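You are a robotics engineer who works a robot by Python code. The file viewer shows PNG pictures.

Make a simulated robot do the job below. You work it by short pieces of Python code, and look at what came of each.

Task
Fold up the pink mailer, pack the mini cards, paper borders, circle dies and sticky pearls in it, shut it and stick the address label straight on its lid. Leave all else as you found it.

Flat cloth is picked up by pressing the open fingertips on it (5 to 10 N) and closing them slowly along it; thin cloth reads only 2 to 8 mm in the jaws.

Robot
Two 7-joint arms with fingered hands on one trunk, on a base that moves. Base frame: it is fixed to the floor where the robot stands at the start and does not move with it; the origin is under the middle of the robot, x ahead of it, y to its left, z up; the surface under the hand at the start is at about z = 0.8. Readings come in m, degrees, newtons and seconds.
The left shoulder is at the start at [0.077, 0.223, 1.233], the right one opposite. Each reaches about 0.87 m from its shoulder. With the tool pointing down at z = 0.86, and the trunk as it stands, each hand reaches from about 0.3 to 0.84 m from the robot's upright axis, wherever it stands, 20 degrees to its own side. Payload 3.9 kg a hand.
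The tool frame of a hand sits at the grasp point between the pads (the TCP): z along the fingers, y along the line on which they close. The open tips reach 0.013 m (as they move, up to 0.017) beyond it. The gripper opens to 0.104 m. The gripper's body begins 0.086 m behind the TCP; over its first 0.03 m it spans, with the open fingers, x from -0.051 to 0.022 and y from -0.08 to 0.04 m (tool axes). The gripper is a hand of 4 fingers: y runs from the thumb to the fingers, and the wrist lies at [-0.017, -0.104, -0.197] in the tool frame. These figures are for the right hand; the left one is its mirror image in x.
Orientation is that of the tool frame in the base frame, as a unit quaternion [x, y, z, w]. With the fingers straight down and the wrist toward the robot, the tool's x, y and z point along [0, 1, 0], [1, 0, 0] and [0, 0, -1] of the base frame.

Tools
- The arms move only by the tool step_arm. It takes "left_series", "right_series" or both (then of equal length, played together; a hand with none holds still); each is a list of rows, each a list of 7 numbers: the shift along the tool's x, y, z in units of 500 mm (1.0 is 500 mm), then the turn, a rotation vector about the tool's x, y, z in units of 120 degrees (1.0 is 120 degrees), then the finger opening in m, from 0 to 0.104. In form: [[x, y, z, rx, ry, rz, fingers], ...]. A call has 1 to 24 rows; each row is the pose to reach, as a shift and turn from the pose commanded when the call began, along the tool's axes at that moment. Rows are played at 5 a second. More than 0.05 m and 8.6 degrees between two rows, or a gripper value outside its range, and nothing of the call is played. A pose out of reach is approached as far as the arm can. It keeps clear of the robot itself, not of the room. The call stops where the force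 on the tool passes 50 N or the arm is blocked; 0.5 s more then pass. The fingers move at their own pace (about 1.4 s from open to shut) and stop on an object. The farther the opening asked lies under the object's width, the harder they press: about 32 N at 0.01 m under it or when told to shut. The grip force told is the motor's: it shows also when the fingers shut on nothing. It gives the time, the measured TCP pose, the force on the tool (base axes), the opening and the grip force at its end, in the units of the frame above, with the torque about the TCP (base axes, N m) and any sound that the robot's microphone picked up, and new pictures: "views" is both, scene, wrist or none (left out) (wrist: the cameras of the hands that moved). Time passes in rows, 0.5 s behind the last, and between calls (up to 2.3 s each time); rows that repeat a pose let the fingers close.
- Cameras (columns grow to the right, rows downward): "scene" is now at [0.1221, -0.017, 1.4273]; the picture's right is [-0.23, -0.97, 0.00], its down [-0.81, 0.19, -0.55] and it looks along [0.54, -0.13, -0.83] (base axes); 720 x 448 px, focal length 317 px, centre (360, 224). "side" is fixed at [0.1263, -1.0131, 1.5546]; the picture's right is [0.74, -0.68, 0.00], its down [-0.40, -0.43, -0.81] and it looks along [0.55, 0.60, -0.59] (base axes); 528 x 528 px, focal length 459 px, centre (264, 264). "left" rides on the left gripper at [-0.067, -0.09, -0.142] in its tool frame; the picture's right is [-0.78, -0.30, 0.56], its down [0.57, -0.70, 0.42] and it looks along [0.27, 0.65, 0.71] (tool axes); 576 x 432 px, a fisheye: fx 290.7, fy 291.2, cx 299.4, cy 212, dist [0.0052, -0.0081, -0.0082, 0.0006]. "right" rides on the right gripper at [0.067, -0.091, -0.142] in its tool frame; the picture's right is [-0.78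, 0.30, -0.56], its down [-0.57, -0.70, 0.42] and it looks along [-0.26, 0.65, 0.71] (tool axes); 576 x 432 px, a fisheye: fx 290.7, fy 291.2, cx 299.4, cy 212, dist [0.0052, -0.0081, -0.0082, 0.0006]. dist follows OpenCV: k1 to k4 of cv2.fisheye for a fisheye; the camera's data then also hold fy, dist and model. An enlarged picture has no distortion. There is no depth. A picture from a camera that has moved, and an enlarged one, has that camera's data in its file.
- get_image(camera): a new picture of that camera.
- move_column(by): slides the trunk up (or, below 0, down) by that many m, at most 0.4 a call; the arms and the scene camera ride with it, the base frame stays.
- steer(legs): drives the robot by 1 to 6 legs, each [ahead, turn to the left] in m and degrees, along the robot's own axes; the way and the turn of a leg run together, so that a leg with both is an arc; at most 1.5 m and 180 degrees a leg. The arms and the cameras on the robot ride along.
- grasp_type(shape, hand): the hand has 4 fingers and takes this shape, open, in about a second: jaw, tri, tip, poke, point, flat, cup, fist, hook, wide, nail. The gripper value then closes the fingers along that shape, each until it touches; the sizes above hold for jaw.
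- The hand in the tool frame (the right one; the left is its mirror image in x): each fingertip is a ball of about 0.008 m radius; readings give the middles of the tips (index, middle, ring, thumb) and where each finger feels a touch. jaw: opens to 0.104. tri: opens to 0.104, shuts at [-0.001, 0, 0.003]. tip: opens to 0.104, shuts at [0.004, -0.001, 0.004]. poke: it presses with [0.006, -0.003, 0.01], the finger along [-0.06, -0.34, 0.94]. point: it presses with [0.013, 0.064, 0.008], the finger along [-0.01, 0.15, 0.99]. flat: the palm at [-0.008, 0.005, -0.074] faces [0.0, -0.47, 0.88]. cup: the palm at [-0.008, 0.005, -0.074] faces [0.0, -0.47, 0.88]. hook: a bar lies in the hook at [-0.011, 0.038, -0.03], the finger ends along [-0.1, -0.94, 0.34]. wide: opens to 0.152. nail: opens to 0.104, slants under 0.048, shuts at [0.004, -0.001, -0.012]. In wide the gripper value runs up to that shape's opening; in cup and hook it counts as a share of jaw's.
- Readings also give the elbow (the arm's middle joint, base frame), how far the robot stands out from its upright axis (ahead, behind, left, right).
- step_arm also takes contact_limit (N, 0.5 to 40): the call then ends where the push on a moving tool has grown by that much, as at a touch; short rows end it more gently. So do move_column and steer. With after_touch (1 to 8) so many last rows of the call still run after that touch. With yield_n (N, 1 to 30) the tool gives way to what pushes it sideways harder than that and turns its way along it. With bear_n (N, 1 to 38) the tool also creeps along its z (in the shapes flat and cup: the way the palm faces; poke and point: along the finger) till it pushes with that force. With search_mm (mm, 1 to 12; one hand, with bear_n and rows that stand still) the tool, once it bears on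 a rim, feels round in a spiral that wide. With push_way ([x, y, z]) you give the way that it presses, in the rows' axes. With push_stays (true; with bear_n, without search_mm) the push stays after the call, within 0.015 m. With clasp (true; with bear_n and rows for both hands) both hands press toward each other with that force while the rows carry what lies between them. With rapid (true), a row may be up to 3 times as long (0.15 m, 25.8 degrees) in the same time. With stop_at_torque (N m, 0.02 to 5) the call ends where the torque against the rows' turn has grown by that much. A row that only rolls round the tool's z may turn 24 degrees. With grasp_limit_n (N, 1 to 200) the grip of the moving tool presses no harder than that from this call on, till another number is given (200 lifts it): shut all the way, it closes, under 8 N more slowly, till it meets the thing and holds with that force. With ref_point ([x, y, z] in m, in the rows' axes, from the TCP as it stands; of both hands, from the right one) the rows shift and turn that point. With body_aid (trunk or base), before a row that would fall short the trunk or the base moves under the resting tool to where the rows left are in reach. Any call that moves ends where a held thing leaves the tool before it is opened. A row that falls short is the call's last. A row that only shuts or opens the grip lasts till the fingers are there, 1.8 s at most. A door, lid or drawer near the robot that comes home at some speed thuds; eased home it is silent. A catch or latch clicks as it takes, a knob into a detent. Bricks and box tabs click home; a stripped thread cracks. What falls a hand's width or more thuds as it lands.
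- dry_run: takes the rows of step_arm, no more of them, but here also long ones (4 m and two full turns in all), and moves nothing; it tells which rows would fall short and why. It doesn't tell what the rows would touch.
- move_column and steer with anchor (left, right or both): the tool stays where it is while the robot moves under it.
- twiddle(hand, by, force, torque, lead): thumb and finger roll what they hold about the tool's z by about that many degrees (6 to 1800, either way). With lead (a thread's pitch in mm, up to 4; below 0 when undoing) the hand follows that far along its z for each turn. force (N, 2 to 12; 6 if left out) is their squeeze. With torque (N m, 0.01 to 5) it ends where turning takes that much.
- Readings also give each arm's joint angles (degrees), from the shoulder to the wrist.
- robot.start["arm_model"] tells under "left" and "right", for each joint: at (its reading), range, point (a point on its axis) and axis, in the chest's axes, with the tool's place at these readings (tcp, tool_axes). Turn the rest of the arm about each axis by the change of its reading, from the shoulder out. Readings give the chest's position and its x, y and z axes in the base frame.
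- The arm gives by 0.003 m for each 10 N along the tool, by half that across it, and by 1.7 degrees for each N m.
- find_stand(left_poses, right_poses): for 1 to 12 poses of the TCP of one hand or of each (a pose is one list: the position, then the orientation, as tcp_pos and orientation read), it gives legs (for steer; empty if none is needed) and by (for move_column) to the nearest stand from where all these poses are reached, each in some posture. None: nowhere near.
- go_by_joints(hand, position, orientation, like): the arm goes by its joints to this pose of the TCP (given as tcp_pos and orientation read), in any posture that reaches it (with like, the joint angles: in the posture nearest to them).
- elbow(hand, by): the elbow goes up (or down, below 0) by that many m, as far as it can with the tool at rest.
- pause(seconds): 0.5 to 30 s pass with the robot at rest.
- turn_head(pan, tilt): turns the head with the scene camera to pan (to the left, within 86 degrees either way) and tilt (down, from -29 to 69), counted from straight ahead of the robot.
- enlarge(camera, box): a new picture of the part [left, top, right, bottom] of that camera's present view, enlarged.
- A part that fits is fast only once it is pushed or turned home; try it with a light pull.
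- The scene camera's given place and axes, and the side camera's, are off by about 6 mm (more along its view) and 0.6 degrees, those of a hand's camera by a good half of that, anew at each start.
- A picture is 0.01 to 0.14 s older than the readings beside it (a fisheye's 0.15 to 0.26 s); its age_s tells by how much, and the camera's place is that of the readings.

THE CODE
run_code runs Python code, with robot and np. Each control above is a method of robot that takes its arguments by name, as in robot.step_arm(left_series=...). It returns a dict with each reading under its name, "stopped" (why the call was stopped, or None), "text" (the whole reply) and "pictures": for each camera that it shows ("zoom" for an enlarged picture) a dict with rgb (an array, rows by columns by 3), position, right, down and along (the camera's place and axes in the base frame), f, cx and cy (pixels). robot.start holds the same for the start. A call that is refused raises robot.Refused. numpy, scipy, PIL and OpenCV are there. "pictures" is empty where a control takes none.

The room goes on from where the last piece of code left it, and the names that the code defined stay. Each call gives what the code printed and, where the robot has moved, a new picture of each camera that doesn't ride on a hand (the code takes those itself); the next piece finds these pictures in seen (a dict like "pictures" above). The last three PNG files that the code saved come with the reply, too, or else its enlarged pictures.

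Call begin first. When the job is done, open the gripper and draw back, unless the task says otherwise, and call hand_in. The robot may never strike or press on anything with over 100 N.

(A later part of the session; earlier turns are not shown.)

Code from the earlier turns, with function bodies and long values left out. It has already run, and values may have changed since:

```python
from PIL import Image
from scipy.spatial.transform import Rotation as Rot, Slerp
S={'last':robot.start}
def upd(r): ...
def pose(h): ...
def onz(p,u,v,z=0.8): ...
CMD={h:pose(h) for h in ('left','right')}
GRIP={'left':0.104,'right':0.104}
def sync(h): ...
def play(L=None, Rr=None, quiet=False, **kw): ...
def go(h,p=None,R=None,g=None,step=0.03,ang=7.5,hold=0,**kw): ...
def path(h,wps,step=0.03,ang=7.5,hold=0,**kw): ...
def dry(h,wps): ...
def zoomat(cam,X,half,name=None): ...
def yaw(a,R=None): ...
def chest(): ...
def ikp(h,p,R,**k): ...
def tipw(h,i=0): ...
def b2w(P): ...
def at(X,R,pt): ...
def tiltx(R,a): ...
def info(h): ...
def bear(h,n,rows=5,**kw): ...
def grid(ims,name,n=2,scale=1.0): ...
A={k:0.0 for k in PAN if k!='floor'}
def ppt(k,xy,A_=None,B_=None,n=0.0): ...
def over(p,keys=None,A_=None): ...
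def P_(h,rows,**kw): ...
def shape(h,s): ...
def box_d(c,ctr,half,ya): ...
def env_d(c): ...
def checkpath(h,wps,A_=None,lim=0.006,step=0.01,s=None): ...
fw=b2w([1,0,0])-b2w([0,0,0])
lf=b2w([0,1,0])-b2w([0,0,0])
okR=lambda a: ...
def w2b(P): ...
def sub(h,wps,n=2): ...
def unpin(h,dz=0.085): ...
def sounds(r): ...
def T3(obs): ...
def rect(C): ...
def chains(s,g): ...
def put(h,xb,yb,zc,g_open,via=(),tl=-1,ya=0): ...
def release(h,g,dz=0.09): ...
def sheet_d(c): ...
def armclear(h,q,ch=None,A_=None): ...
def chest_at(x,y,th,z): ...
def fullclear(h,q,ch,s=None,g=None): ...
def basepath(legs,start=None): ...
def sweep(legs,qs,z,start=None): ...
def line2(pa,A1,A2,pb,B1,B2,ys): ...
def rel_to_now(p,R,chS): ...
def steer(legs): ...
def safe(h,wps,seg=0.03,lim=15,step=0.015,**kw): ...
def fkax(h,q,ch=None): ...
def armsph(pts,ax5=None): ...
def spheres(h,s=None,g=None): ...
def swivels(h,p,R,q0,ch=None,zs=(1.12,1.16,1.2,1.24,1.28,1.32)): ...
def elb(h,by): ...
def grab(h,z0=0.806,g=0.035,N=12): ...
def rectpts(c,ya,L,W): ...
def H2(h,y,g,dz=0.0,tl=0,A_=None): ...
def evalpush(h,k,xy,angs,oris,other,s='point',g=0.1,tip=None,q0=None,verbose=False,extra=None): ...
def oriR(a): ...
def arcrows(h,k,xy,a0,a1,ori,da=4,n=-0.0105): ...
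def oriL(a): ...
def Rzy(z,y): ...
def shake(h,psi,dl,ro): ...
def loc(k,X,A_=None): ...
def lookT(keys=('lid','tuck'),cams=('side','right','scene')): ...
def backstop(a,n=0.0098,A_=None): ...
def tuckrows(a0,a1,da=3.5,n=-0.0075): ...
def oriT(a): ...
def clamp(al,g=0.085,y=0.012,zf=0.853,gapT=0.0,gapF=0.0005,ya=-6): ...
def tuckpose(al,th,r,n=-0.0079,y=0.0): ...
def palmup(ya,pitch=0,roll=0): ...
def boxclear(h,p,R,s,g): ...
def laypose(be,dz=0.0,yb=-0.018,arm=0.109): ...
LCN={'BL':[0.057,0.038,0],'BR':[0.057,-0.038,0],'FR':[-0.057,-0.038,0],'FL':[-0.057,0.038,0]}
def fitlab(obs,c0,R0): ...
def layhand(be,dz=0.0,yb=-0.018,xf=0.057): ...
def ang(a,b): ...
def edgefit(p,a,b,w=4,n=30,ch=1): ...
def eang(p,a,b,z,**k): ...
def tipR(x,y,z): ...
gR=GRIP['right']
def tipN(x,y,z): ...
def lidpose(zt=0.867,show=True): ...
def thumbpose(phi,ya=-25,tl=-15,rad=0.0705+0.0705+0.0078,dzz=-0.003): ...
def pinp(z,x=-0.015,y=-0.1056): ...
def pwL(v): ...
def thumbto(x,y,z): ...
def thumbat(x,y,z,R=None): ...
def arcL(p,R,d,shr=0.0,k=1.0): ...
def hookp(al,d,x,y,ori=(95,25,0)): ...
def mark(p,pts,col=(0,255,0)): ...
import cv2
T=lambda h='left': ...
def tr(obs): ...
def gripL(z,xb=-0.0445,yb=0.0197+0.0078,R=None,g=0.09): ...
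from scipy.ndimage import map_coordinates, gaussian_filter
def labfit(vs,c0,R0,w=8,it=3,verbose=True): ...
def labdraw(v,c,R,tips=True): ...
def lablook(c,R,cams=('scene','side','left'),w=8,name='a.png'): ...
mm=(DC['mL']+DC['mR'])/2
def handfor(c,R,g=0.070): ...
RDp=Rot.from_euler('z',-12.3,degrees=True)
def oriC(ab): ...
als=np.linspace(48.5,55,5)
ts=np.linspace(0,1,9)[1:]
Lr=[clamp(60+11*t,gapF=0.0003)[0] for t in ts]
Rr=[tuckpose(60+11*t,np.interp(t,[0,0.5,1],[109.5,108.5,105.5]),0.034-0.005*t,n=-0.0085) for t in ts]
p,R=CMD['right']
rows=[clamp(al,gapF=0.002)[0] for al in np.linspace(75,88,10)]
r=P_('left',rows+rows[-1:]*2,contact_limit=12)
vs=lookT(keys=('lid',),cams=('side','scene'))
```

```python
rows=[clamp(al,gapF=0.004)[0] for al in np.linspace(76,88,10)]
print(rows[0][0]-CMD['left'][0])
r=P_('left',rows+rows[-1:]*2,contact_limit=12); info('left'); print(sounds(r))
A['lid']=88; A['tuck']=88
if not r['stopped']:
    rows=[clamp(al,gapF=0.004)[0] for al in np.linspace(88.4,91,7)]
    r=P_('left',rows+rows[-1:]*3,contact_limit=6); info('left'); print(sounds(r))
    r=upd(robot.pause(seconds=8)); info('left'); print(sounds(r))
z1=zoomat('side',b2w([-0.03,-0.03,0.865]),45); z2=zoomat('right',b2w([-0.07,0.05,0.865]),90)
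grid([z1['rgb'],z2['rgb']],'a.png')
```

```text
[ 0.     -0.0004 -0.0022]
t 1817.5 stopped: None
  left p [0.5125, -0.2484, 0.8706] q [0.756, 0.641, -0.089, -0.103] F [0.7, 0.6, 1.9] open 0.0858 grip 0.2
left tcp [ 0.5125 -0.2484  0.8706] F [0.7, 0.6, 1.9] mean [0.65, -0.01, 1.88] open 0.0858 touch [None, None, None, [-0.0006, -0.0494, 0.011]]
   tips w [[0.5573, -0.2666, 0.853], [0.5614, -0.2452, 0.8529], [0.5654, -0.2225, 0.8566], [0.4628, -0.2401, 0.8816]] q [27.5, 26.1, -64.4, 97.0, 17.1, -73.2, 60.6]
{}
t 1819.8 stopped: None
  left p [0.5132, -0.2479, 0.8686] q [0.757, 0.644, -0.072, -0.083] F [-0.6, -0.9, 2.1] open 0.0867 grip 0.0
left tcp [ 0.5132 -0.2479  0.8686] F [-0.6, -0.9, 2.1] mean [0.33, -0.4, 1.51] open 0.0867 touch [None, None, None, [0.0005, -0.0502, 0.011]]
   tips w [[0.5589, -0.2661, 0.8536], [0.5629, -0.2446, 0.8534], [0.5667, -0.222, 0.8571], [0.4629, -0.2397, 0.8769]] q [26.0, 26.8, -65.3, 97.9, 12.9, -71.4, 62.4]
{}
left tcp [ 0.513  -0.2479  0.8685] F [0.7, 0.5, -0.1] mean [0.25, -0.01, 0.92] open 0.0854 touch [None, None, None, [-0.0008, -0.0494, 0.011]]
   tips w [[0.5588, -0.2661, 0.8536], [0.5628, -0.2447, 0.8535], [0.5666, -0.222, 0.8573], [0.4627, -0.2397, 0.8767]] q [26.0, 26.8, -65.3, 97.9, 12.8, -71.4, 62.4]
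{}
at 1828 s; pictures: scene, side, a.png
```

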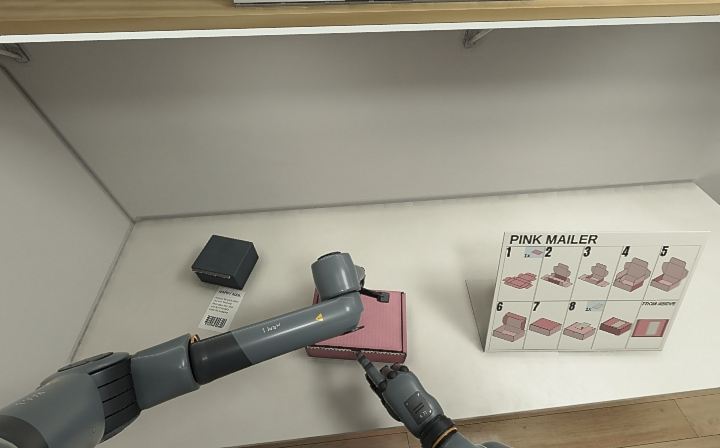

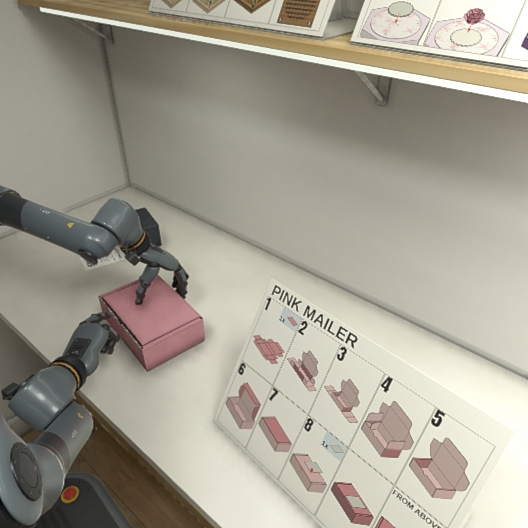

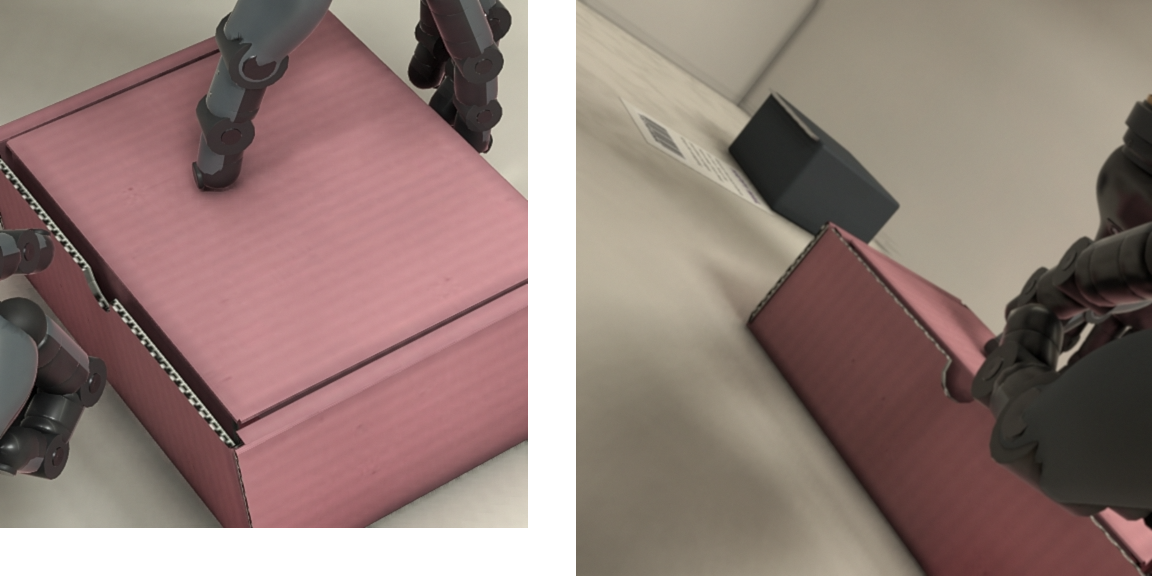

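```python
r=upd(robot.pause(seconds=10)); info('left')
p,R=CMD['left']
r=path('left',[(p+np.array([0,0,0.006])+fw*0.002,R,0.085)],step=0.0015,quiet=True)
r=path('left',[(p+np.array([0,0,0.06])+fw*0.008,R,0.085)],step=0.01,quiet=True)
p,R=CMD['right']
r=path('right',[(p-fw*0.02-lf*0.04+[0,0,0.04],R,gR)],step=0.012,quiet=True)
ok=safe('left',[(np.array([0.49,-0.08,1.0]),tiltx(yaw(-15),0),0.085)],seg=0.12,step=0.02)
r=upd(robot.pause(seconds=5))
A['lid']=89; A['tuck']=88
vs=lookT(keys=('lid',),cams=('side','scene'))
z1=zoomat('side',b2w([-0.03,-0.03,0.865]),45)
grid([over(vs[0]),over(vs[1]),z1['rgb']],'a.png')
```

```text
left tcp [ 0.5131 -0.2479  0.8682] F [-0.9, 1.0, -0.1] mean [0.08, -0.07, 0.57] open 0.0831 touch None
   tips w [[0.5589, -0.2661, 0.8533], [0.5629, -0.2447, 0.8532], [0.5667, -0.222, 0.857], [0.4623, -0.24, 0.8771]] q [26.0, 26.8, -65.3, 97.8, 12.7, -71.3, 62.4]
[ 0.501 -0.147  0.972] [ 17.  50. -54. 126.  16. -71.  56.] [0.21 0.17 1.17] {}
[ 0.489 -0.079  1.002] [  6.  65. -44. 135.  18. -59.  54.] [0.15 0.21 1.22] {}
fit med 0.26 mm o [ 0.4731 -0.2632] a -3.4 {'lid': 85.4}
fit med 0.26 mm o [ 0.4731 -0.2632] a -3.4 {'lid': 85.4}
at 1851 s; pictures: scene, side, a.png
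```

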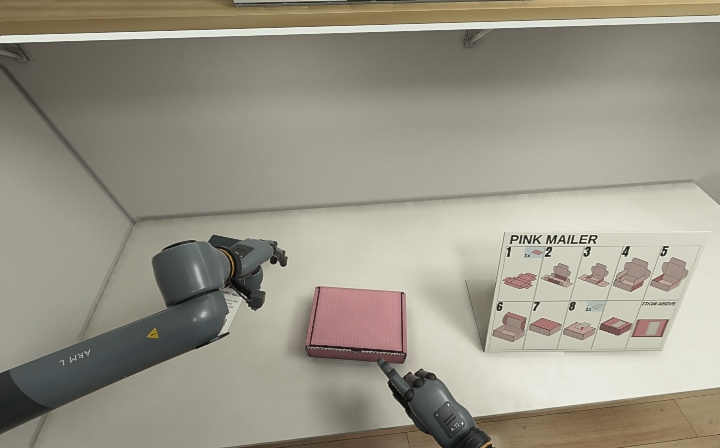

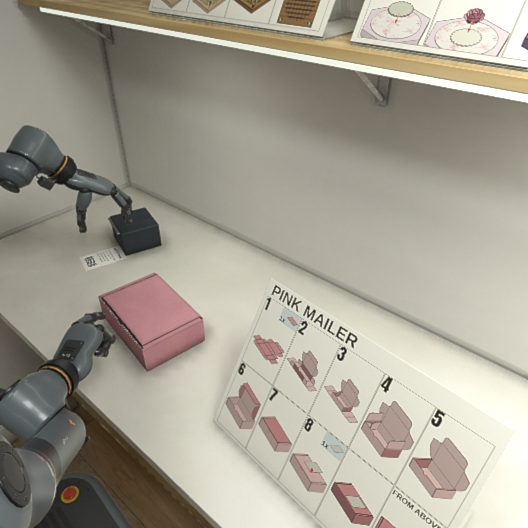

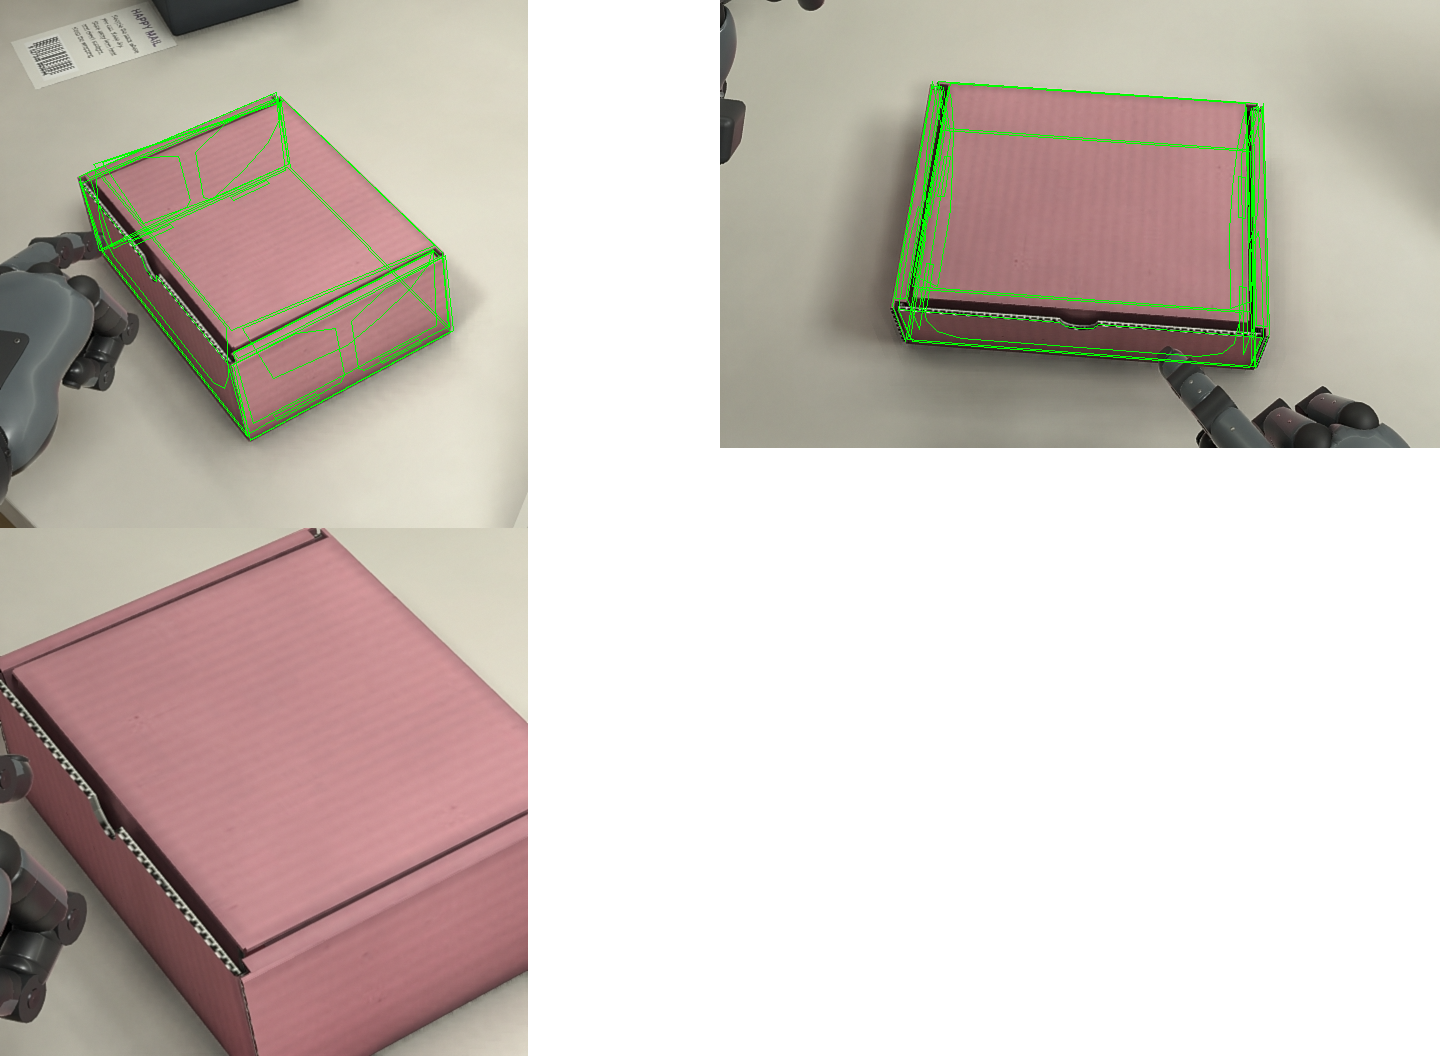

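```python
A['lid']=89.5; A['tuck']=88
_env0=env_d
DCEN=mm+RDp.apply([0.0585,0,0]); 
def env_d(c):
    D=_env0(c); D['disp']=np.minimum(box_d(c,[DCEN[0]+0.004,DCEN[1]-0.001,0.838],np.array([0.055,0.06,0.0375]),-12.3),box_d(c,list(mm+RDp.apply([0.005,0,-0.002])),np.array([0.005,0.051,0.002]),-12.3)); return D
ok=safe('left',[(np.array([0.47,0.0,0.97]),yaw(-60),0.085),(np.array([0.48,0.10,0.93]),yaw(-102),0.085)],seg=0.15,step=0.02)
r=shape('left','nail'); sync('left')
r=go('left',g=0.04,hold=6,grasp_limit_n=5); print(r['left_fingertips'])
d1=zoomat('scene',np.array([0.52,0.10,0.83]),45); d2=zoomat('side',np.array([0.52,0.10,0.84]),50); d3=zoomat('left',np.array([0.52,0.10,0.80]),100)
grid([d1['rgb'],d2['rgb'],d3['rgb']],'a.png')
```

```text
[ 0.477 -0.032  0.98 ] [ 11.  85. -47. 131.  48. -31.  18.] [0.16 0.25 1.31] {}
[0.472 0.024 0.959] [ 23.  88. -52. 119. 106. -36. -53.] [0.18 0.25 1.34] {}
[0.478 0.092 0.935] [ 28.  79. -50.  96. 119. -64. -93.] [0.21 0.24 1.3 ] {}
[0.478 0.1   0.93 ] [ 28.  78. -50.  94. 119. -67. -97.] [0.21 0.23 1.3 ] {}
left nail 0.1013 [[-0.0115, 0.0542, 0.004], [0.0106, -0.0025, -0.0409], [0.0298, -0.0059, -0.0515], [-0.0005, -0.0595, 0.0016]]
t 1861.5 stopped: None
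  left p [0.4784, 0.0999, 0.9302] q [0.995, -0.104, 0.0, 0.0] F [-0.2, -0.8, 0.0] open 0.0404 grip 0.0
[[-0.01, 0.0271, -0.012], [0.0108, -0.0034, -0.0454], [0.0299, -0.0074, -0.0538], [-0.0011, -0.0277, -0.0139]]
at 1862 s; pictures: scene, side, a.png
```

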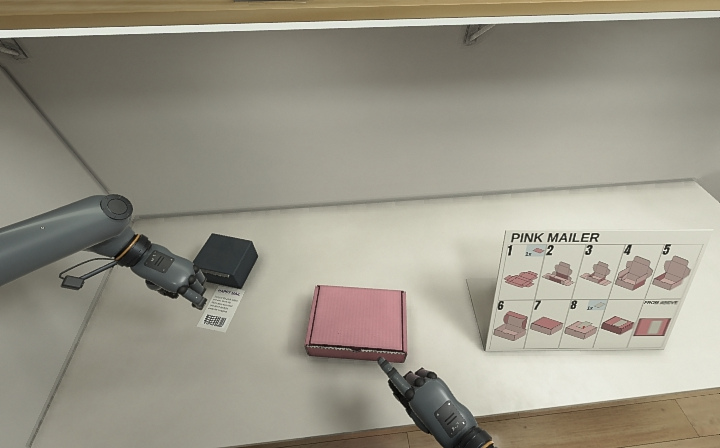

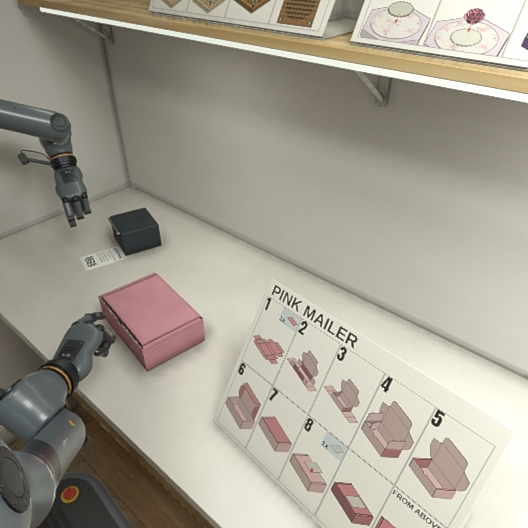

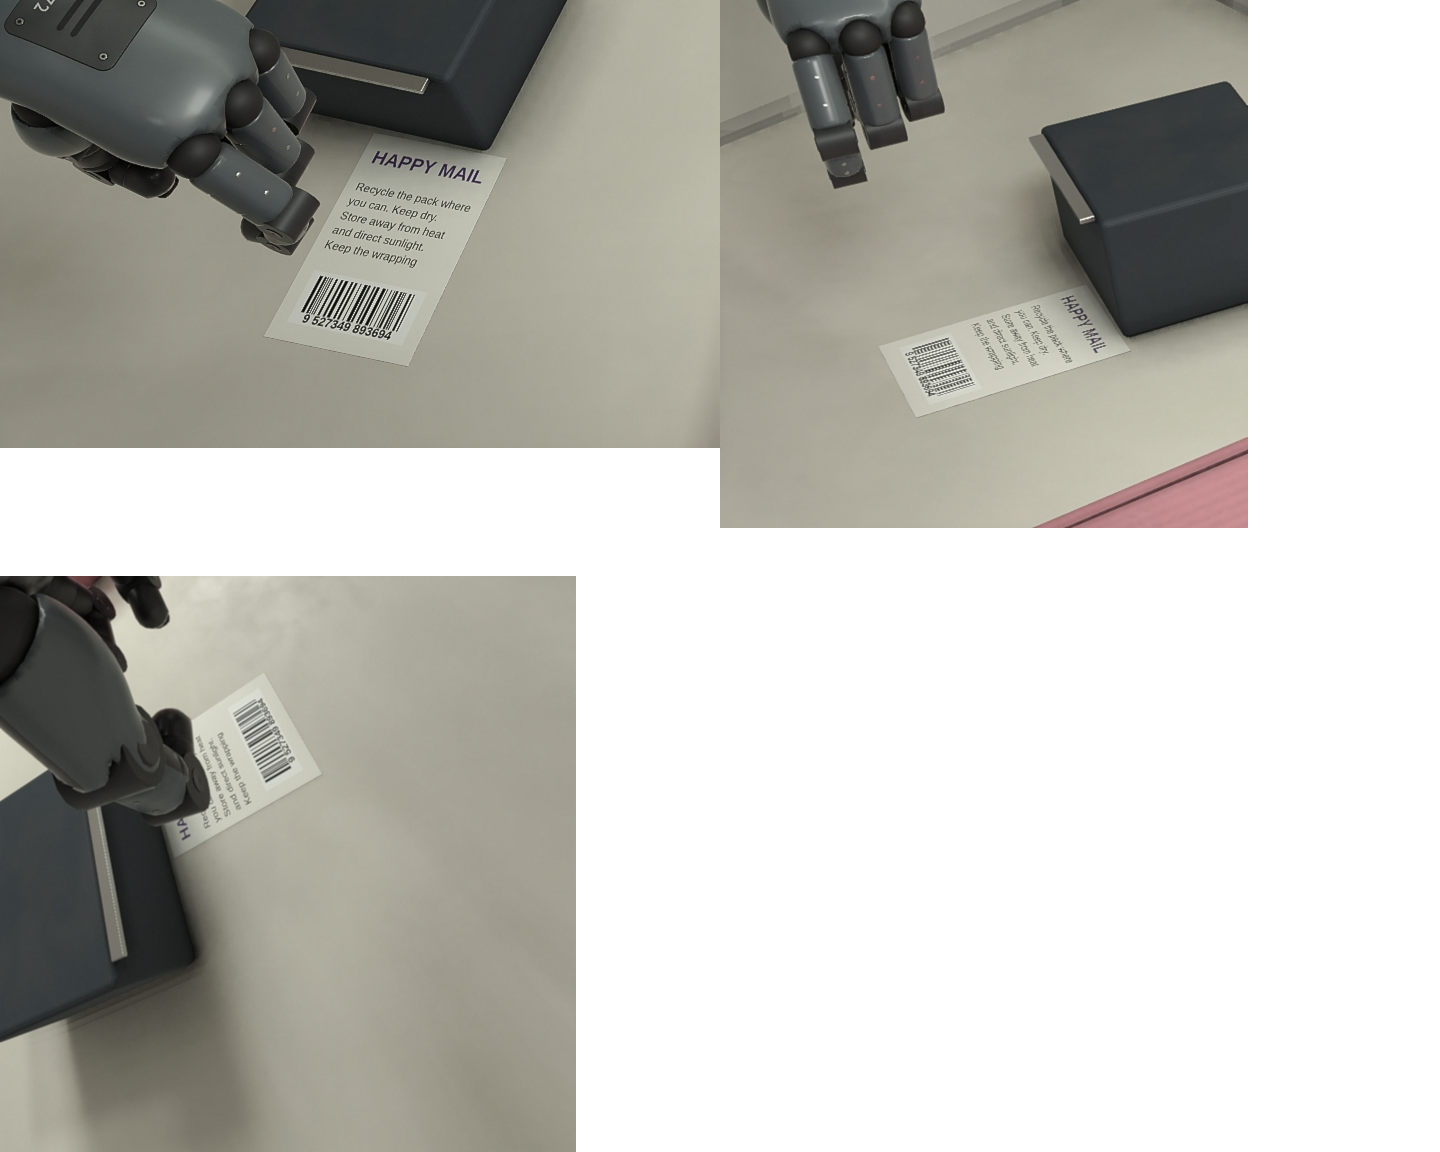

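```python
obs=[('BL',d1,371,134),('BR',d1,506,157),('FR',d1,408,366),('FL',d1,265,336),('BL',d2,366,285),('BR',d2,411,351),('FR',d2,197,417),('FL',d2,160,346),('FR',d3,265,97),('FL',d3,321,198),('BL',d3,174,282)]
cL,RL=fitlab(obs,np.array([0.52,0.08,0.801]),RDp)
print(cL,RL.as_euler('ZYX',degrees=True))
for v in (d1,d2,d3): print([(k,onz(p,a,b,0.801)[:2].round(4).tolist()) for k,p,a,b in obs if p is v])
def projN(v,X):
    d=X-np.array(v['position']); z=d@np.array(v['along'])
    return v['cx']+v['f']*(d@np.array(v['right']))/z, v['cy']+v['f']*(d@np.array(v['down']))/z
def rectify(v,c,R,hx,hy,res=0.0005):
    xs=np.arange(hx,-hx-1e-9,-res); ys=np.arange(hy,-hy-1e-9,-res)
    X=np.stack(np.broadcast_arrays(xs[:,None],ys[None,:],0.0),-1).reshape(-1,3)
    u,w_=projN(v,c+R.apply(X)); sh=(len(xs),len(ys))
    return cv2.remap(np.ascontiguousarray(v['rgb']),u.reshape(sh).astype('f4'),w_.reshape(sh).astype('f4'),cv2.INTER_LINEAR,borderMode=cv2.BORDER_REPLICATE)
C1=[onz(d1,a,b,0.801) for k,p,a,b in obs if p is d1]; c1,a1,_,_=rect(C1)
TPL=rectify(d1,c1,Rot.from_euler('z',a1,degrees=True),0.057,0.038)
def hp(im,s=1.6):
    g=np.log(im[...,1].astype('f4')+15); h=gaussian_filter(g,s)-gaussian_filter(g,7); return np.clip(h,-0.3,0.15)
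def track(v,c,a,z=0.801,da=12,rng=0.025):
    best=None; t=hp(TPL)[6:-6,6:-6]; c=np.array([c[0],c[1],z])
    for st,span in ((2,da),(0.4,2)):
        for aa in np.arange(a-span,a+span+1e-6,st):
            R=Rot.from_euler('z',aa,degrees=True); im=hp(rectify(v,c,R,0.057+rng,0.038+rng))
            m=cv2.matchTemplate(im,t,cv2.TM_CCOEFF_NORMED); i,j=np.unravel_index(m.argmax(),m.shape)
            if best is None or m[i,j]>best[0]: best=(m[i,j],c+R.apply([(m.shape[0]-1)/2-i,(m.shape[1]-1)/2-j,0])*0.0005,aa)
        a=best[2]
    return best
for v in (d1,d2,d3): print(track(v,cL,-12))
Image.fromarray(TPL).resize((306,458)).save('b.png')
```

```text
res 1.51 centre(b) [0.0279 0.3498 0.7999] yaw,pitch,roll [-7.01  0.02  0.29] {'BL': [0.0892, 0.3806, 0.8], 'BR': [0.0799, 0.3052, 0.7997], 'FR': [-0.0333, 0.3191, 0.7997], 'FL': [-0.024, 0.3945, 0.8001]}
[0.522  0.0843 0.7999] [-10.449    0.0215   0.2862]
[('BL', [0.5826, 0.1116]), ('BR', [0.5701, 0.0364]), ('FR', [0.4579, 0.0566]), ('FL', [0.4717, 0.1305])]
[('BL', [0.5827, 0.109]), ('BR', [0.5692, 0.0346]), ('FR', [0.458, 0.0564]), ('FL', [0.472, 0.1303])]
[('FR', [0.4605, 0.0578]), ('FL', [0.4751, 0.1317]), ('BL', [0.5874, 0.1108])]
centre [0.5206 0.0838 0.801 ] len 0.0757 wid 0.1133 yaw -10.0 -9.9
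(np.float32(0.9682532), array([0.5203, 0.0836, 0.801 ]), np.float64(-10.0))
(np.float32(0.90352625), array([0.5198, 0.0832, 0.801 ]), np.float64(-10.0))
(np.float32(0.5025659), array([0.524, 0.084, 0.801]), np.float64(-9.599999999999998))
at 1862 s; pictures: b.png
```

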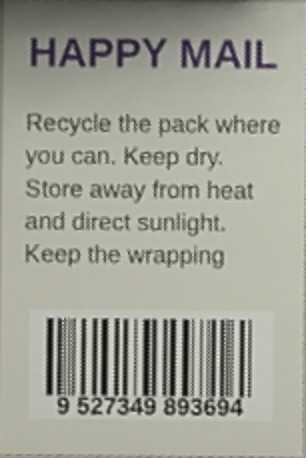

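```python
cL=np.array([0.522,0.084,0.801]); aL=-10.3
NE=np.array([-0.010,0.0205,-0.001])   # index nail edge in the tool frame at g=0.04 (first guess)
def nailp(X,ya,tl=10,g=0.04):
    R=tiltx(yaw(ya),tl); return (at(X,R,NE),R,g)
Rl=Rot.from_euler('z',aL,degrees=True)
X0=cL+Rl.apply([0.003,0.038+0.014,0])
w=[(np.array([0.47,0.09,0.93]),yaw(-40),0.04),(np.array([0.48,0.09,0.92]),yaw(20),0.04),nailp(X0+[-0.02,0,0.09],80),nailp(X0+[0,0,0.012],80)]
print(checkpath('left',w,lim=0.03,s='nail')); print(dry('left',w))
q=S['last']['left_joint angles']
for p,R,g in w+[nailp(X0+Rl.apply([0,-0.11,0]),80),nailp(np.array([0.58,-0.02,0.801]),0),nailp(np.array([0.33,-0.02,0.801]),0)]:
    q=ikp('left',p,R,q0=q); print('      ',{k:v for k,v in fullclear('left',q,chest(),'nail',0.04).items() if v[0]<90})
```

```text
{'table': (12.6, 'itip')}
every row is in reach
left fingertips at the last pose, as now bent (base frame): [[0.536, 0.143, 0.822], [0.512, 0.123, 0.861], [0.493, 0.124, 0.869], [0.518, 0.091, 0.834]]
left q [  1.  91. -41. 120.  77. -19. -12.] err 0.000 0.0 margin 24 elbow [0.131 0.254 1.337] wrist [0.401 0.17  1.127]
       {'lwall': (62, 'upper1.0')}
left q [-10.  72. -36. 121.   5. -54.  85.] err 0.000 0.0 margin 23 elbow [0.097 0.234 1.244] wrist [0.376 0.07  1.117]
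       {'lwall': (78, 'upper1.0'), 'disp': (72, 'i2')}
left q [  1.  44. -27. 105.  14. -94. 111.] err 0.000 0.0 margin 21 elbow [0.142 0.158 1.136] wrist [0.472 0.052 1.105]
       {'disp': (64, 'itip')}
left q [  5.  35. -30.  87.   8. -83. 109.] err 0.000 0.0 margin 32 elbow [0.161 0.119 1.11 ] wrist [0.492 0.052 1.027]
       {'table': (13, 'itip'), 'disp': (38, 'i0')}
left q [  4.  24. -35.  89.  -2. -90. 115.] err 0.000 0.0 margin 25 elbow [0.155 0.067 1.083] wrist [ 0.473 -0.057  1.015]
       {'lid': (88, 'plate'), 'table': (1, 'itip'), 'disp': (36, 'i0')}
left q [ 12.  41. -45.  90.  18. -50.  47.] err 0.000 0.0 margin 54 elbow [0.188 0.137 1.13 ] wrist [0.491 0.007 1.015]
       {'table': (1, 'itip'), 'disp': (4, 'palm')}
left q [-11.  70. -64. 119. -19. -44.  91.] err 0.000 0.0 margin 25 elbow [0.078 0.226 1.228] wrist [0.241 0.007 1.015]
       {'lwall': (84, 'fore0.0'), 'table': (1, 'itip')}
at 1862 s; pictures: scene, side
```

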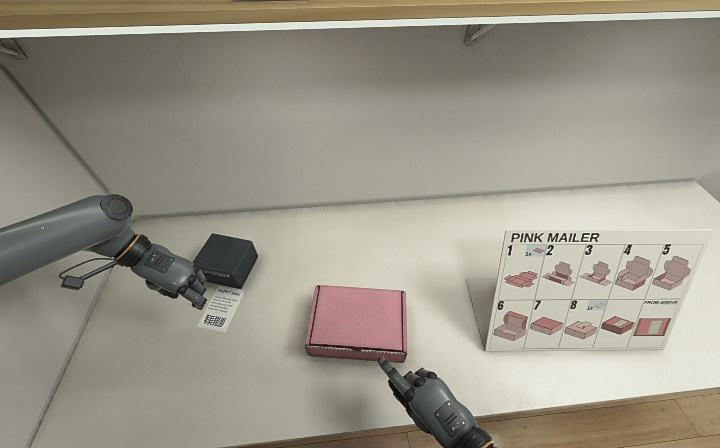

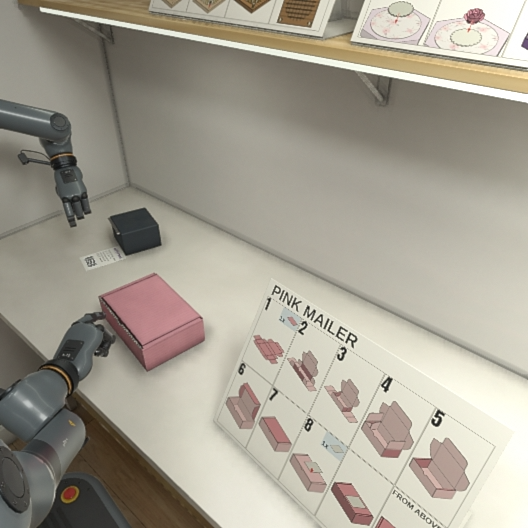

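```python
r=elb('left',-0.1)
ok=safe('left',w,seg=0.16,step=0.02,lim=5)
if ok:
    r=path('left',[nailp(X0+[0,0,-0.006],80)],step=0.002,contact_limit=2); info('left')
    d1=zoomat('scene',X0,30); d2=zoomat('side',X0,30); d3=zoomat('left',X0,60)
    grid([d1['rgb'],d2['rgb'],d3['rgb']],'a.png')
```

```text
elbow [0.1727, 0.2001, 1.1912] [  8.  57. -15.  94.  94. -87. -91.] None {}
[0.476 0.095 0.93 ] [ -4.  58.  -7. 104.  90. -71. -67.] [0.12 0.21 1.19] {}
[0.471 0.091 0.931] [-16.  55.  -4. 115.  73. -56. -37.] [0.07 0.2  1.19] {}
[0.474 0.09  0.926] [-22.  45.  -4. 121.  43. -52.  -4.] [0.03 0.16 1.15] {}
[0.478 0.089 0.921] [-21.  29.  -6. 121.  12. -59.  22.] [0.02 0.1  1.11] {}
[0.485 0.095 0.914] [-16.  15.  -6. 115.  -9. -70.  43.] [0.05 0.03 1.08] {'disp': (66, 'i2')}
[0.494 0.108 0.902] [ -8.  12.  -6. 107. -16. -83.  66.] [0.09 0.02 1.07] {'disp': (61, 'i2')}
[0.509 0.116 0.862] [ -1.  13.  -7.  93. -14. -89.  86.] [0.14 0.03 1.07] {'disp': (50, 'i1')}
[0.521 0.116 0.815] [  2.  13.  -8.  82. -14. -82.  89.] [0.15 0.02 1.07] {'disp': (36, 'i0')}
t 1880.5 stopped: stopped in row 9 (left hand): the force on the tool changed by as much as was asked; the commanded pose now lies on the row's line, as far along as the tool got
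  left p [0.5211, 0.1176, 0.8004] q [0.089, 0.992, -0.084, -0.01] F [0.0, 0.4, 1.4] open 0.0403 grip 0.0
left tcp [0.5211 0.1176 0.8004] F [0.0, 0.4, 1.4] mean None open 0.0403 touch [[-0.0102, 0.0272, -0.0045], None, None, None]
   tips w [[0.5361, 0.1441, 0.8076], [0.5115, 0.1237, 0.8458], [0.4923, 0.1246, 0.8548], [0.5178, 0.0928, 0.8188]] q [2.7, 13.5, -9.0, 79.4, -13.6, -79.6, 90.9]
at 1881 s; pictures: scene, side, a.png
```

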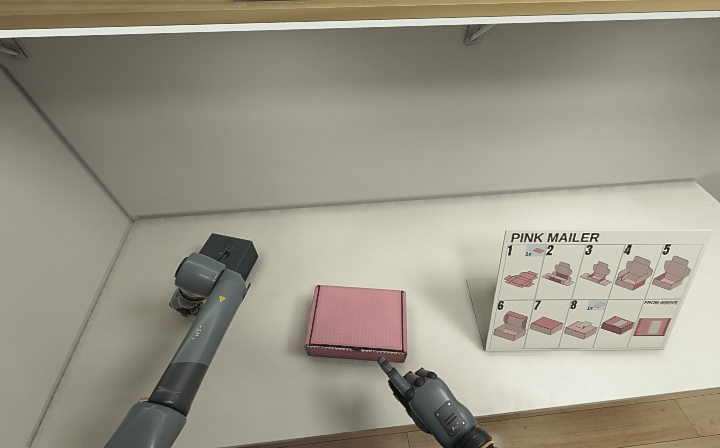

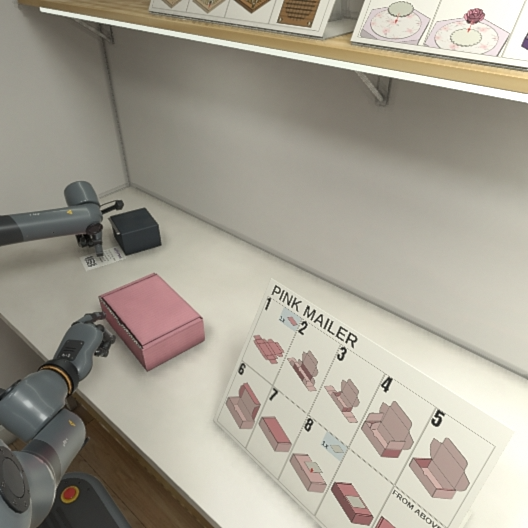

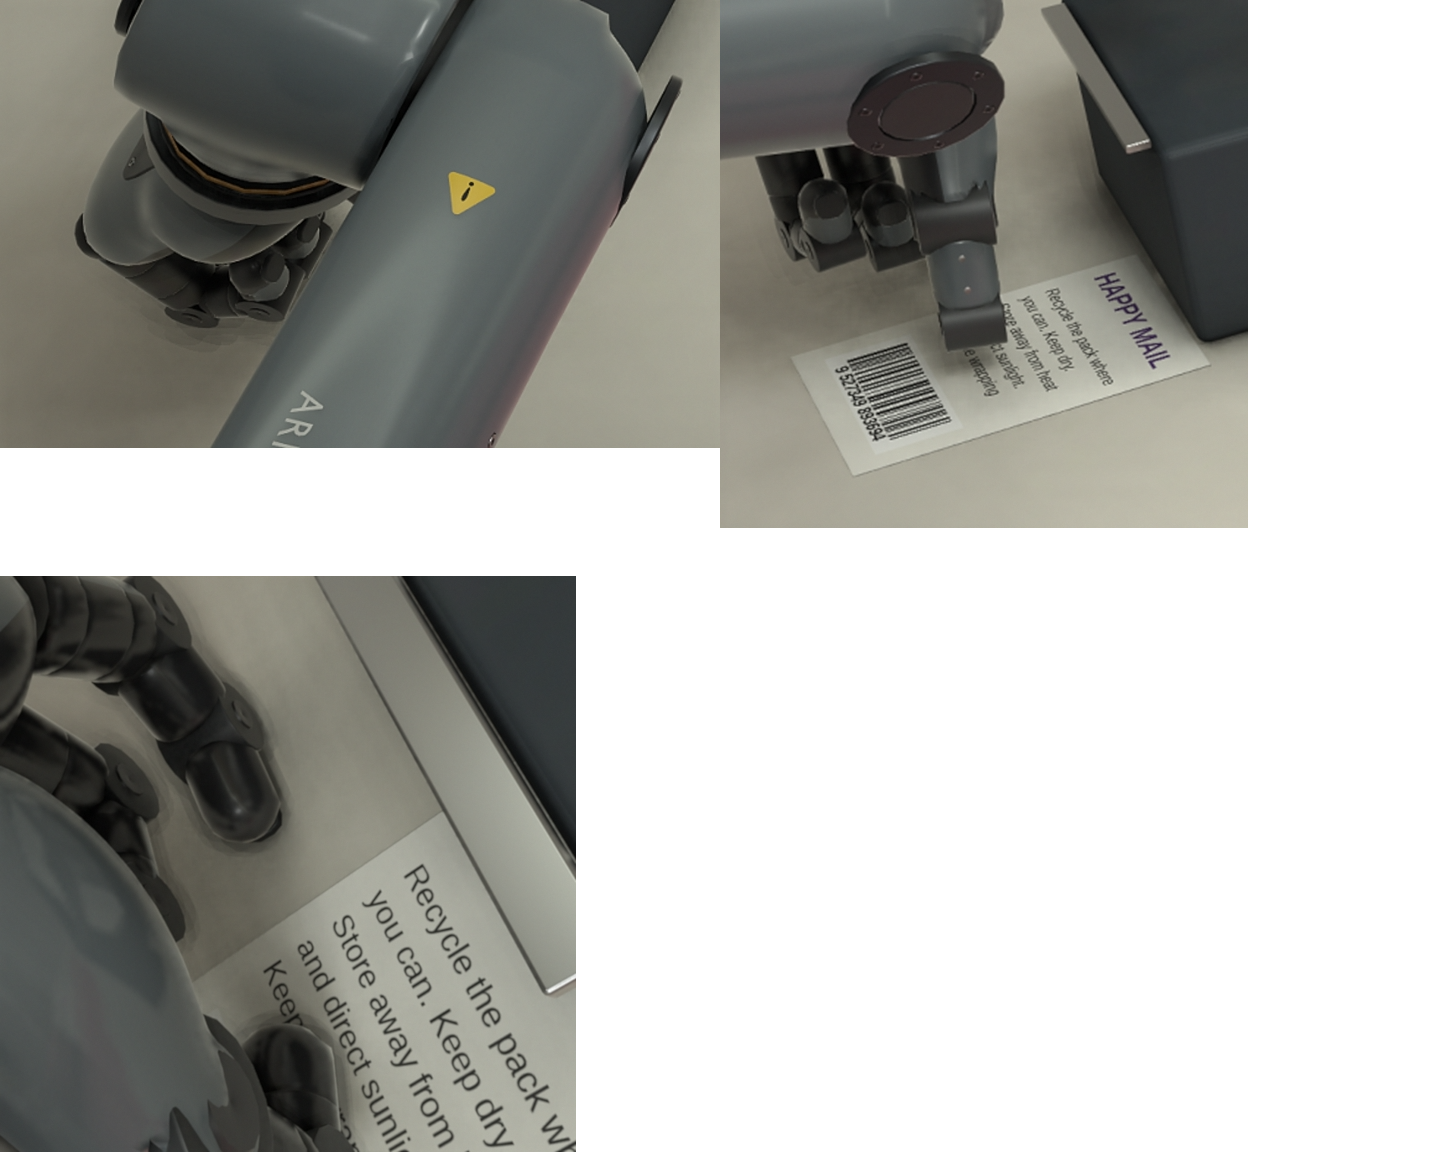

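```python
Xt=tipw('left',0).copy()
def probe(g,tl,ya=80,X=None):
    X=Xt if X is None else X
    p,R=CMD['left']; go('left',p+np.array([0,0,0.006]),step=0.003,quiet=True)
    if abs(g-GRIP['left'])>1e-4:
        p,R=CMD['left']; go('left',p+np.array([0,0,0.018]),step=0.009,quiet=True); r=go('left',g=g,hold=5,quiet=True)
    ft=np.array(S['last']['left_fingertips']); R=tiltx(yaw(ya),tl)
    p=at([X[0],X[1],0.815],R,ft[0]); th=p+R.apply(ft[3])
    if th[2]<0.8165: print('thumb too low',g,tl,th); return
    go('left',p,R,step=0.006,ang=4,quiet=True)
    r=go('left',p-np.array([0,0,0.011]),step=0.0015,contact_limit=2,quiet=True)
    ft=np.array(r['left_fingertips']); tc=r.get('left_touch'); p,R=pose('left')
    print(g,tl,'tips',ft[[0,3]].tolist(),'z',tipw('left',0)[2].round(4),tipw('left',3)[2].round(4),'F',r['left_contact_force'],'touch-rel(world)',None if not tc or tc[0] is None else R.apply(np.array(tc[0])-ft[0]).round(4),tc)
probe(0.04,1)
probe(0.06,3)
probe(0.08,15)
probe(0.08,35)
```

```text
0.04 1 tips [[-0.0103, 0.0259, -0.0119], [-0.0011, -0.0277, -0.0139]] z 0.8067 0.8097 F [0.1, -0.2, 1.4] touch-rel(world) [ 0.0031 -0.0048 -0.008 ] [[-0.0141, 0.0219, -0.0038], None, None, None]
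0.06 3 tips [[-0.0093, 0.0373, -0.0039], [-0.0013, -0.038, -0.0052]] z 0.8091 0.8141 F [0.5, 0.4, 0.0] touch-rel(world) [ 0.0057 -0.003  -0.0086] [[-0.0154, 0.0358, 0.0048], None, None, None]
0.08 15 tips [[-0.0111, 0.0468, 0.0043], [0.0, -0.0486, 0.003]] z 0.8078 0.8337 F [0.3, 1.1, 0.8] touch-rel(world) [ 0.0016  0.002  -0.0088] [[-0.0123, 0.0513, 0.0122], None, None, None]
0.08 35 tips [[-0.0107, 0.0456, 0.0042], [0.0, -0.0486, 0.003]] z 0.809 0.864 F [0.4, -0.1, 1.0] touch-rel(world) [-0.0038  0.0007 -0.01  ] [[-0.0069, 0.0514, 0.0124], None, None, None]
at 1902 s; pictures: scene, side
```

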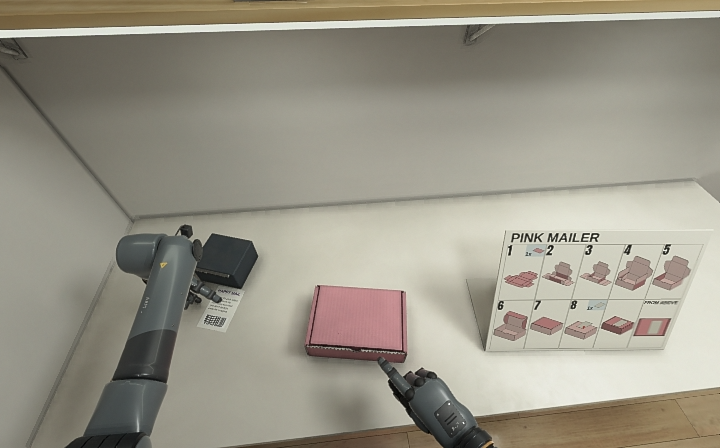

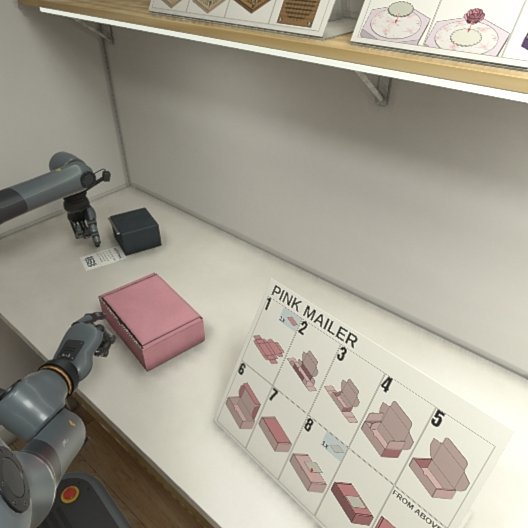

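```python
def nailw():
    p,R=pose('left'); return p+R.apply(np.array(S['last']['left_fingertips'][0])+[0,0.0058,0.0082])
def see(c,a,cams=('scene','side'),name='a.png',z=0.801,da=12,rng=0.025):
    half={'scene':42,'side':42,'left':110,'right':90}; out=[]; ims=[]
    for k in cams:
        v=zoomat(k,np.array([c[0],c[1],z]),half[k]); t=track(v,c,a,z,da,rng); out.append(t)
        R=Rot.from_euler('z',t[2],degrees=True); ims.append(mark(v,[t[1]+R.apply(LCN[j]) for j in LCN]+[nailw()]))
    print([(k,round(float(t[0]),2),t[1][:2].round(4).tolist(),round(t[2],1)) for k,t in zip(cams,out)])
    if name: grid(ims,name)
    b=max(out,key=lambda t:t[0]); return b[1],b[2]
def rake(dv,n=2.5,step=0.006,R1=None):
    p,R=CMD['left']; g=GRIP['left']; Xn=p+R.apply(np.array(S['last']['left_fingertips'][0])+[0,0.0058,0.0082]); off=R.inv().apply(Xn-p)
    R1=R if R1 is None else R1; m=max(1,int(np.ceil(max(np.linalg.norm(dv)/step,np.degrees((R.inv()*R1).magnitude())/3)))); rv=(R.inv()*R1).as_rotvec()
    rows=[]
    for i in range(1,m+1):
        Ri=R*Rot.from_rotvec(rv*i/m); rows.append((at(Xn+np.array([dv[0],dv[1],0])*i/m,Ri,off),Ri,g))
    r=P_('left',rows+rows[-1:],bear_n=n,push_way=[float(x) for x in R.inv().apply([0,0,-1])],quiet=True)
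    print('rake',r['stopped'],r['left_contact_force'],nailw().round(4),r.get('left_touch')); return r
print(Rl.inv().apply(nailw()-cL))
r=bear('left',2.5,rows=4,push_way=[float(x) for x in CMD['left'][1].inv().apply([0,0,-1])],quiet=True)
r=rake(Rl.apply([-0.002,-0.038,0]),step=0.004)
cL,aL=see(cL+Rl.apply([0,-0.008,0]),aL)
print(Rot.from_euler('z',aL,degrees=True).inv().apply(nailw()-cL))
```

```text
[ 0.0025  0.0614 -0.0021]
rake None [1.1, 0.6, 4.2] [0.5272 0.1089 0.7994] [[-0.007, 0.0521, 0.0125], None, None, None]
[('scene', 0.74, [0.5173, 0.0702], np.float64(-11.9)), ('side', 0.93, [0.5167, 0.0698], np.float64(-11.9))]
[ 0.0022  0.0405 -0.0016]
at 1905 s; pictures: scene, side, a.png
```

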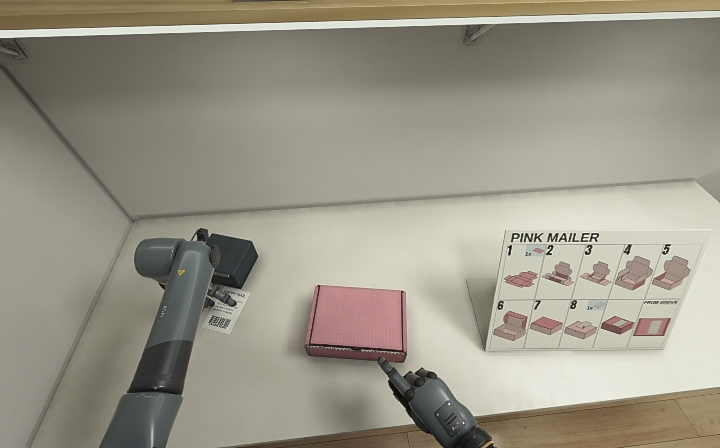

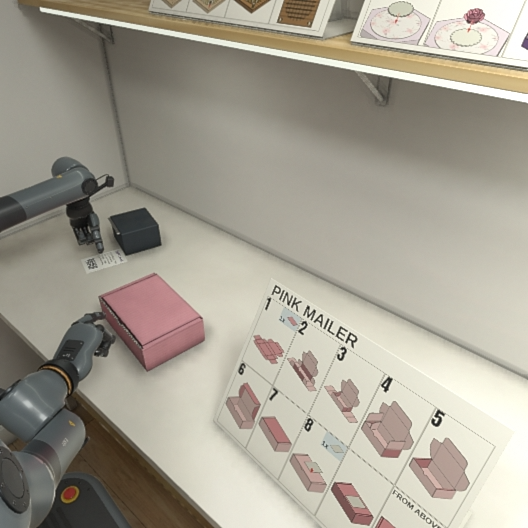

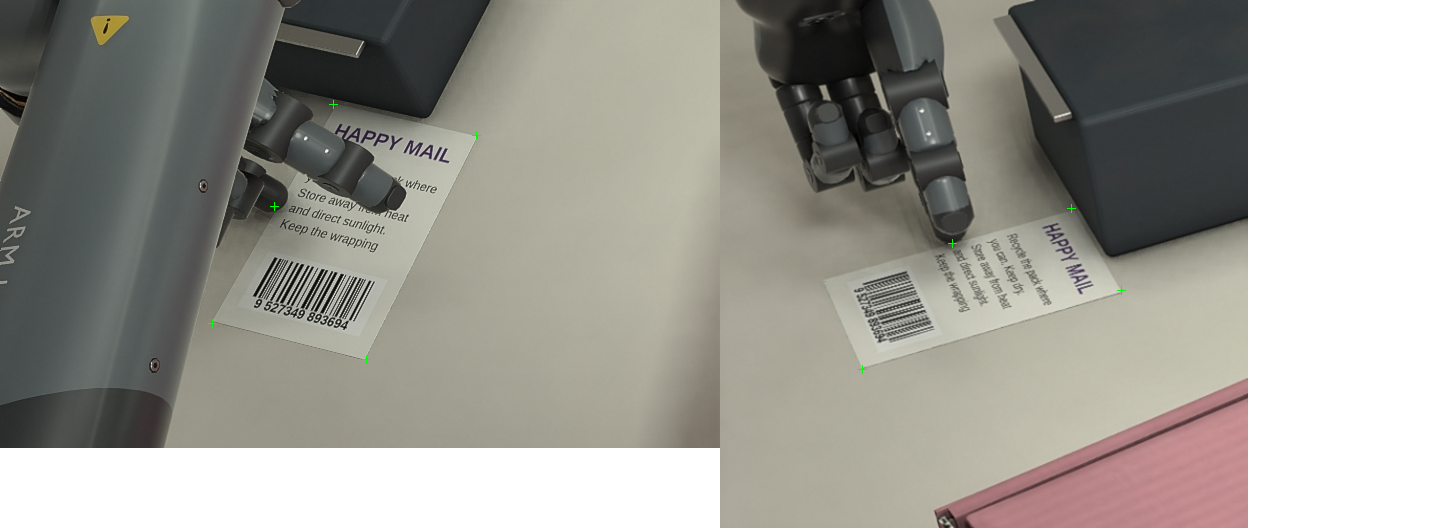

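```python
def Rz(a): return Rot.from_euler('z',a,degrees=True)
def pushside(off,dist,name=None):
    global cL,aL
    R=Rz(aL); l=R.inv().apply(nailw()-cL)
    if abs(l[0]-off)>0.002:
        rake(R.apply([0,0.003,0])); rake(R.apply([off-l[0],0,0]),R1=tiltx(yaw(aL+90),35)); dist+=0.003
    rake(R.apply([0,-dist,0]),step=0.005)
    cL,aL=see(cL+R.apply([0,-dist+0.002,0]),aL,name=name); print('   nail in label',Rz(aL).inv().apply(nailw()-cL).round(4))
pushside(-0.008,0.03)
pushside(-0.010,0.03,'a.png')
```

```text
rake None [-0.8, -0.4, 2.5] [0.5286 0.1071 0.7986] [[-0.007, 0.0498, 0.0119], None, None, None]
rake None [1.4, -0.8, 3.3] [0.5192 0.1121 0.7993] [[-0.0071, 0.0512, 0.0115], None, None, None]
rake None [-0.3, 0.3, 1.1] [0.5123 0.0788 0.7999] [[-0.0077, 0.051, 0.0115], None, None, None]
[('scene', 0.72, [0.5116, 0.0382], np.float64(-8.7)), ('side', 0.93, [0.511, 0.0378], np.float64(-8.7))]
   nail in label [-0.005   0.0407 -0.0011]
rake None [0.5, -0.8, 2.0] [0.5127 0.0812 0.7989] [[-0.0069, 0.0502, 0.0115], None, None, None]
rake None [1.1, 0.0, 4.2] [0.5064 0.0829 0.7993] [[-0.0078, 0.0522, 0.0116], None, None, None]
rake None [-0.2, 0.6, 2.5] [0.5015 0.0511 0.8001] [[-0.0071, 0.0509, 0.0123], None, None, None]
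[('scene', 0.71, [0.5091, 0.011], np.float64(-3.9)), ('side', 0.94, [0.5086, 0.01], np.float64(-4.3))]
   nail in label [-0.0101  0.0405 -0.0009]
at 1912 s; pictures: scene, side, a.png
```

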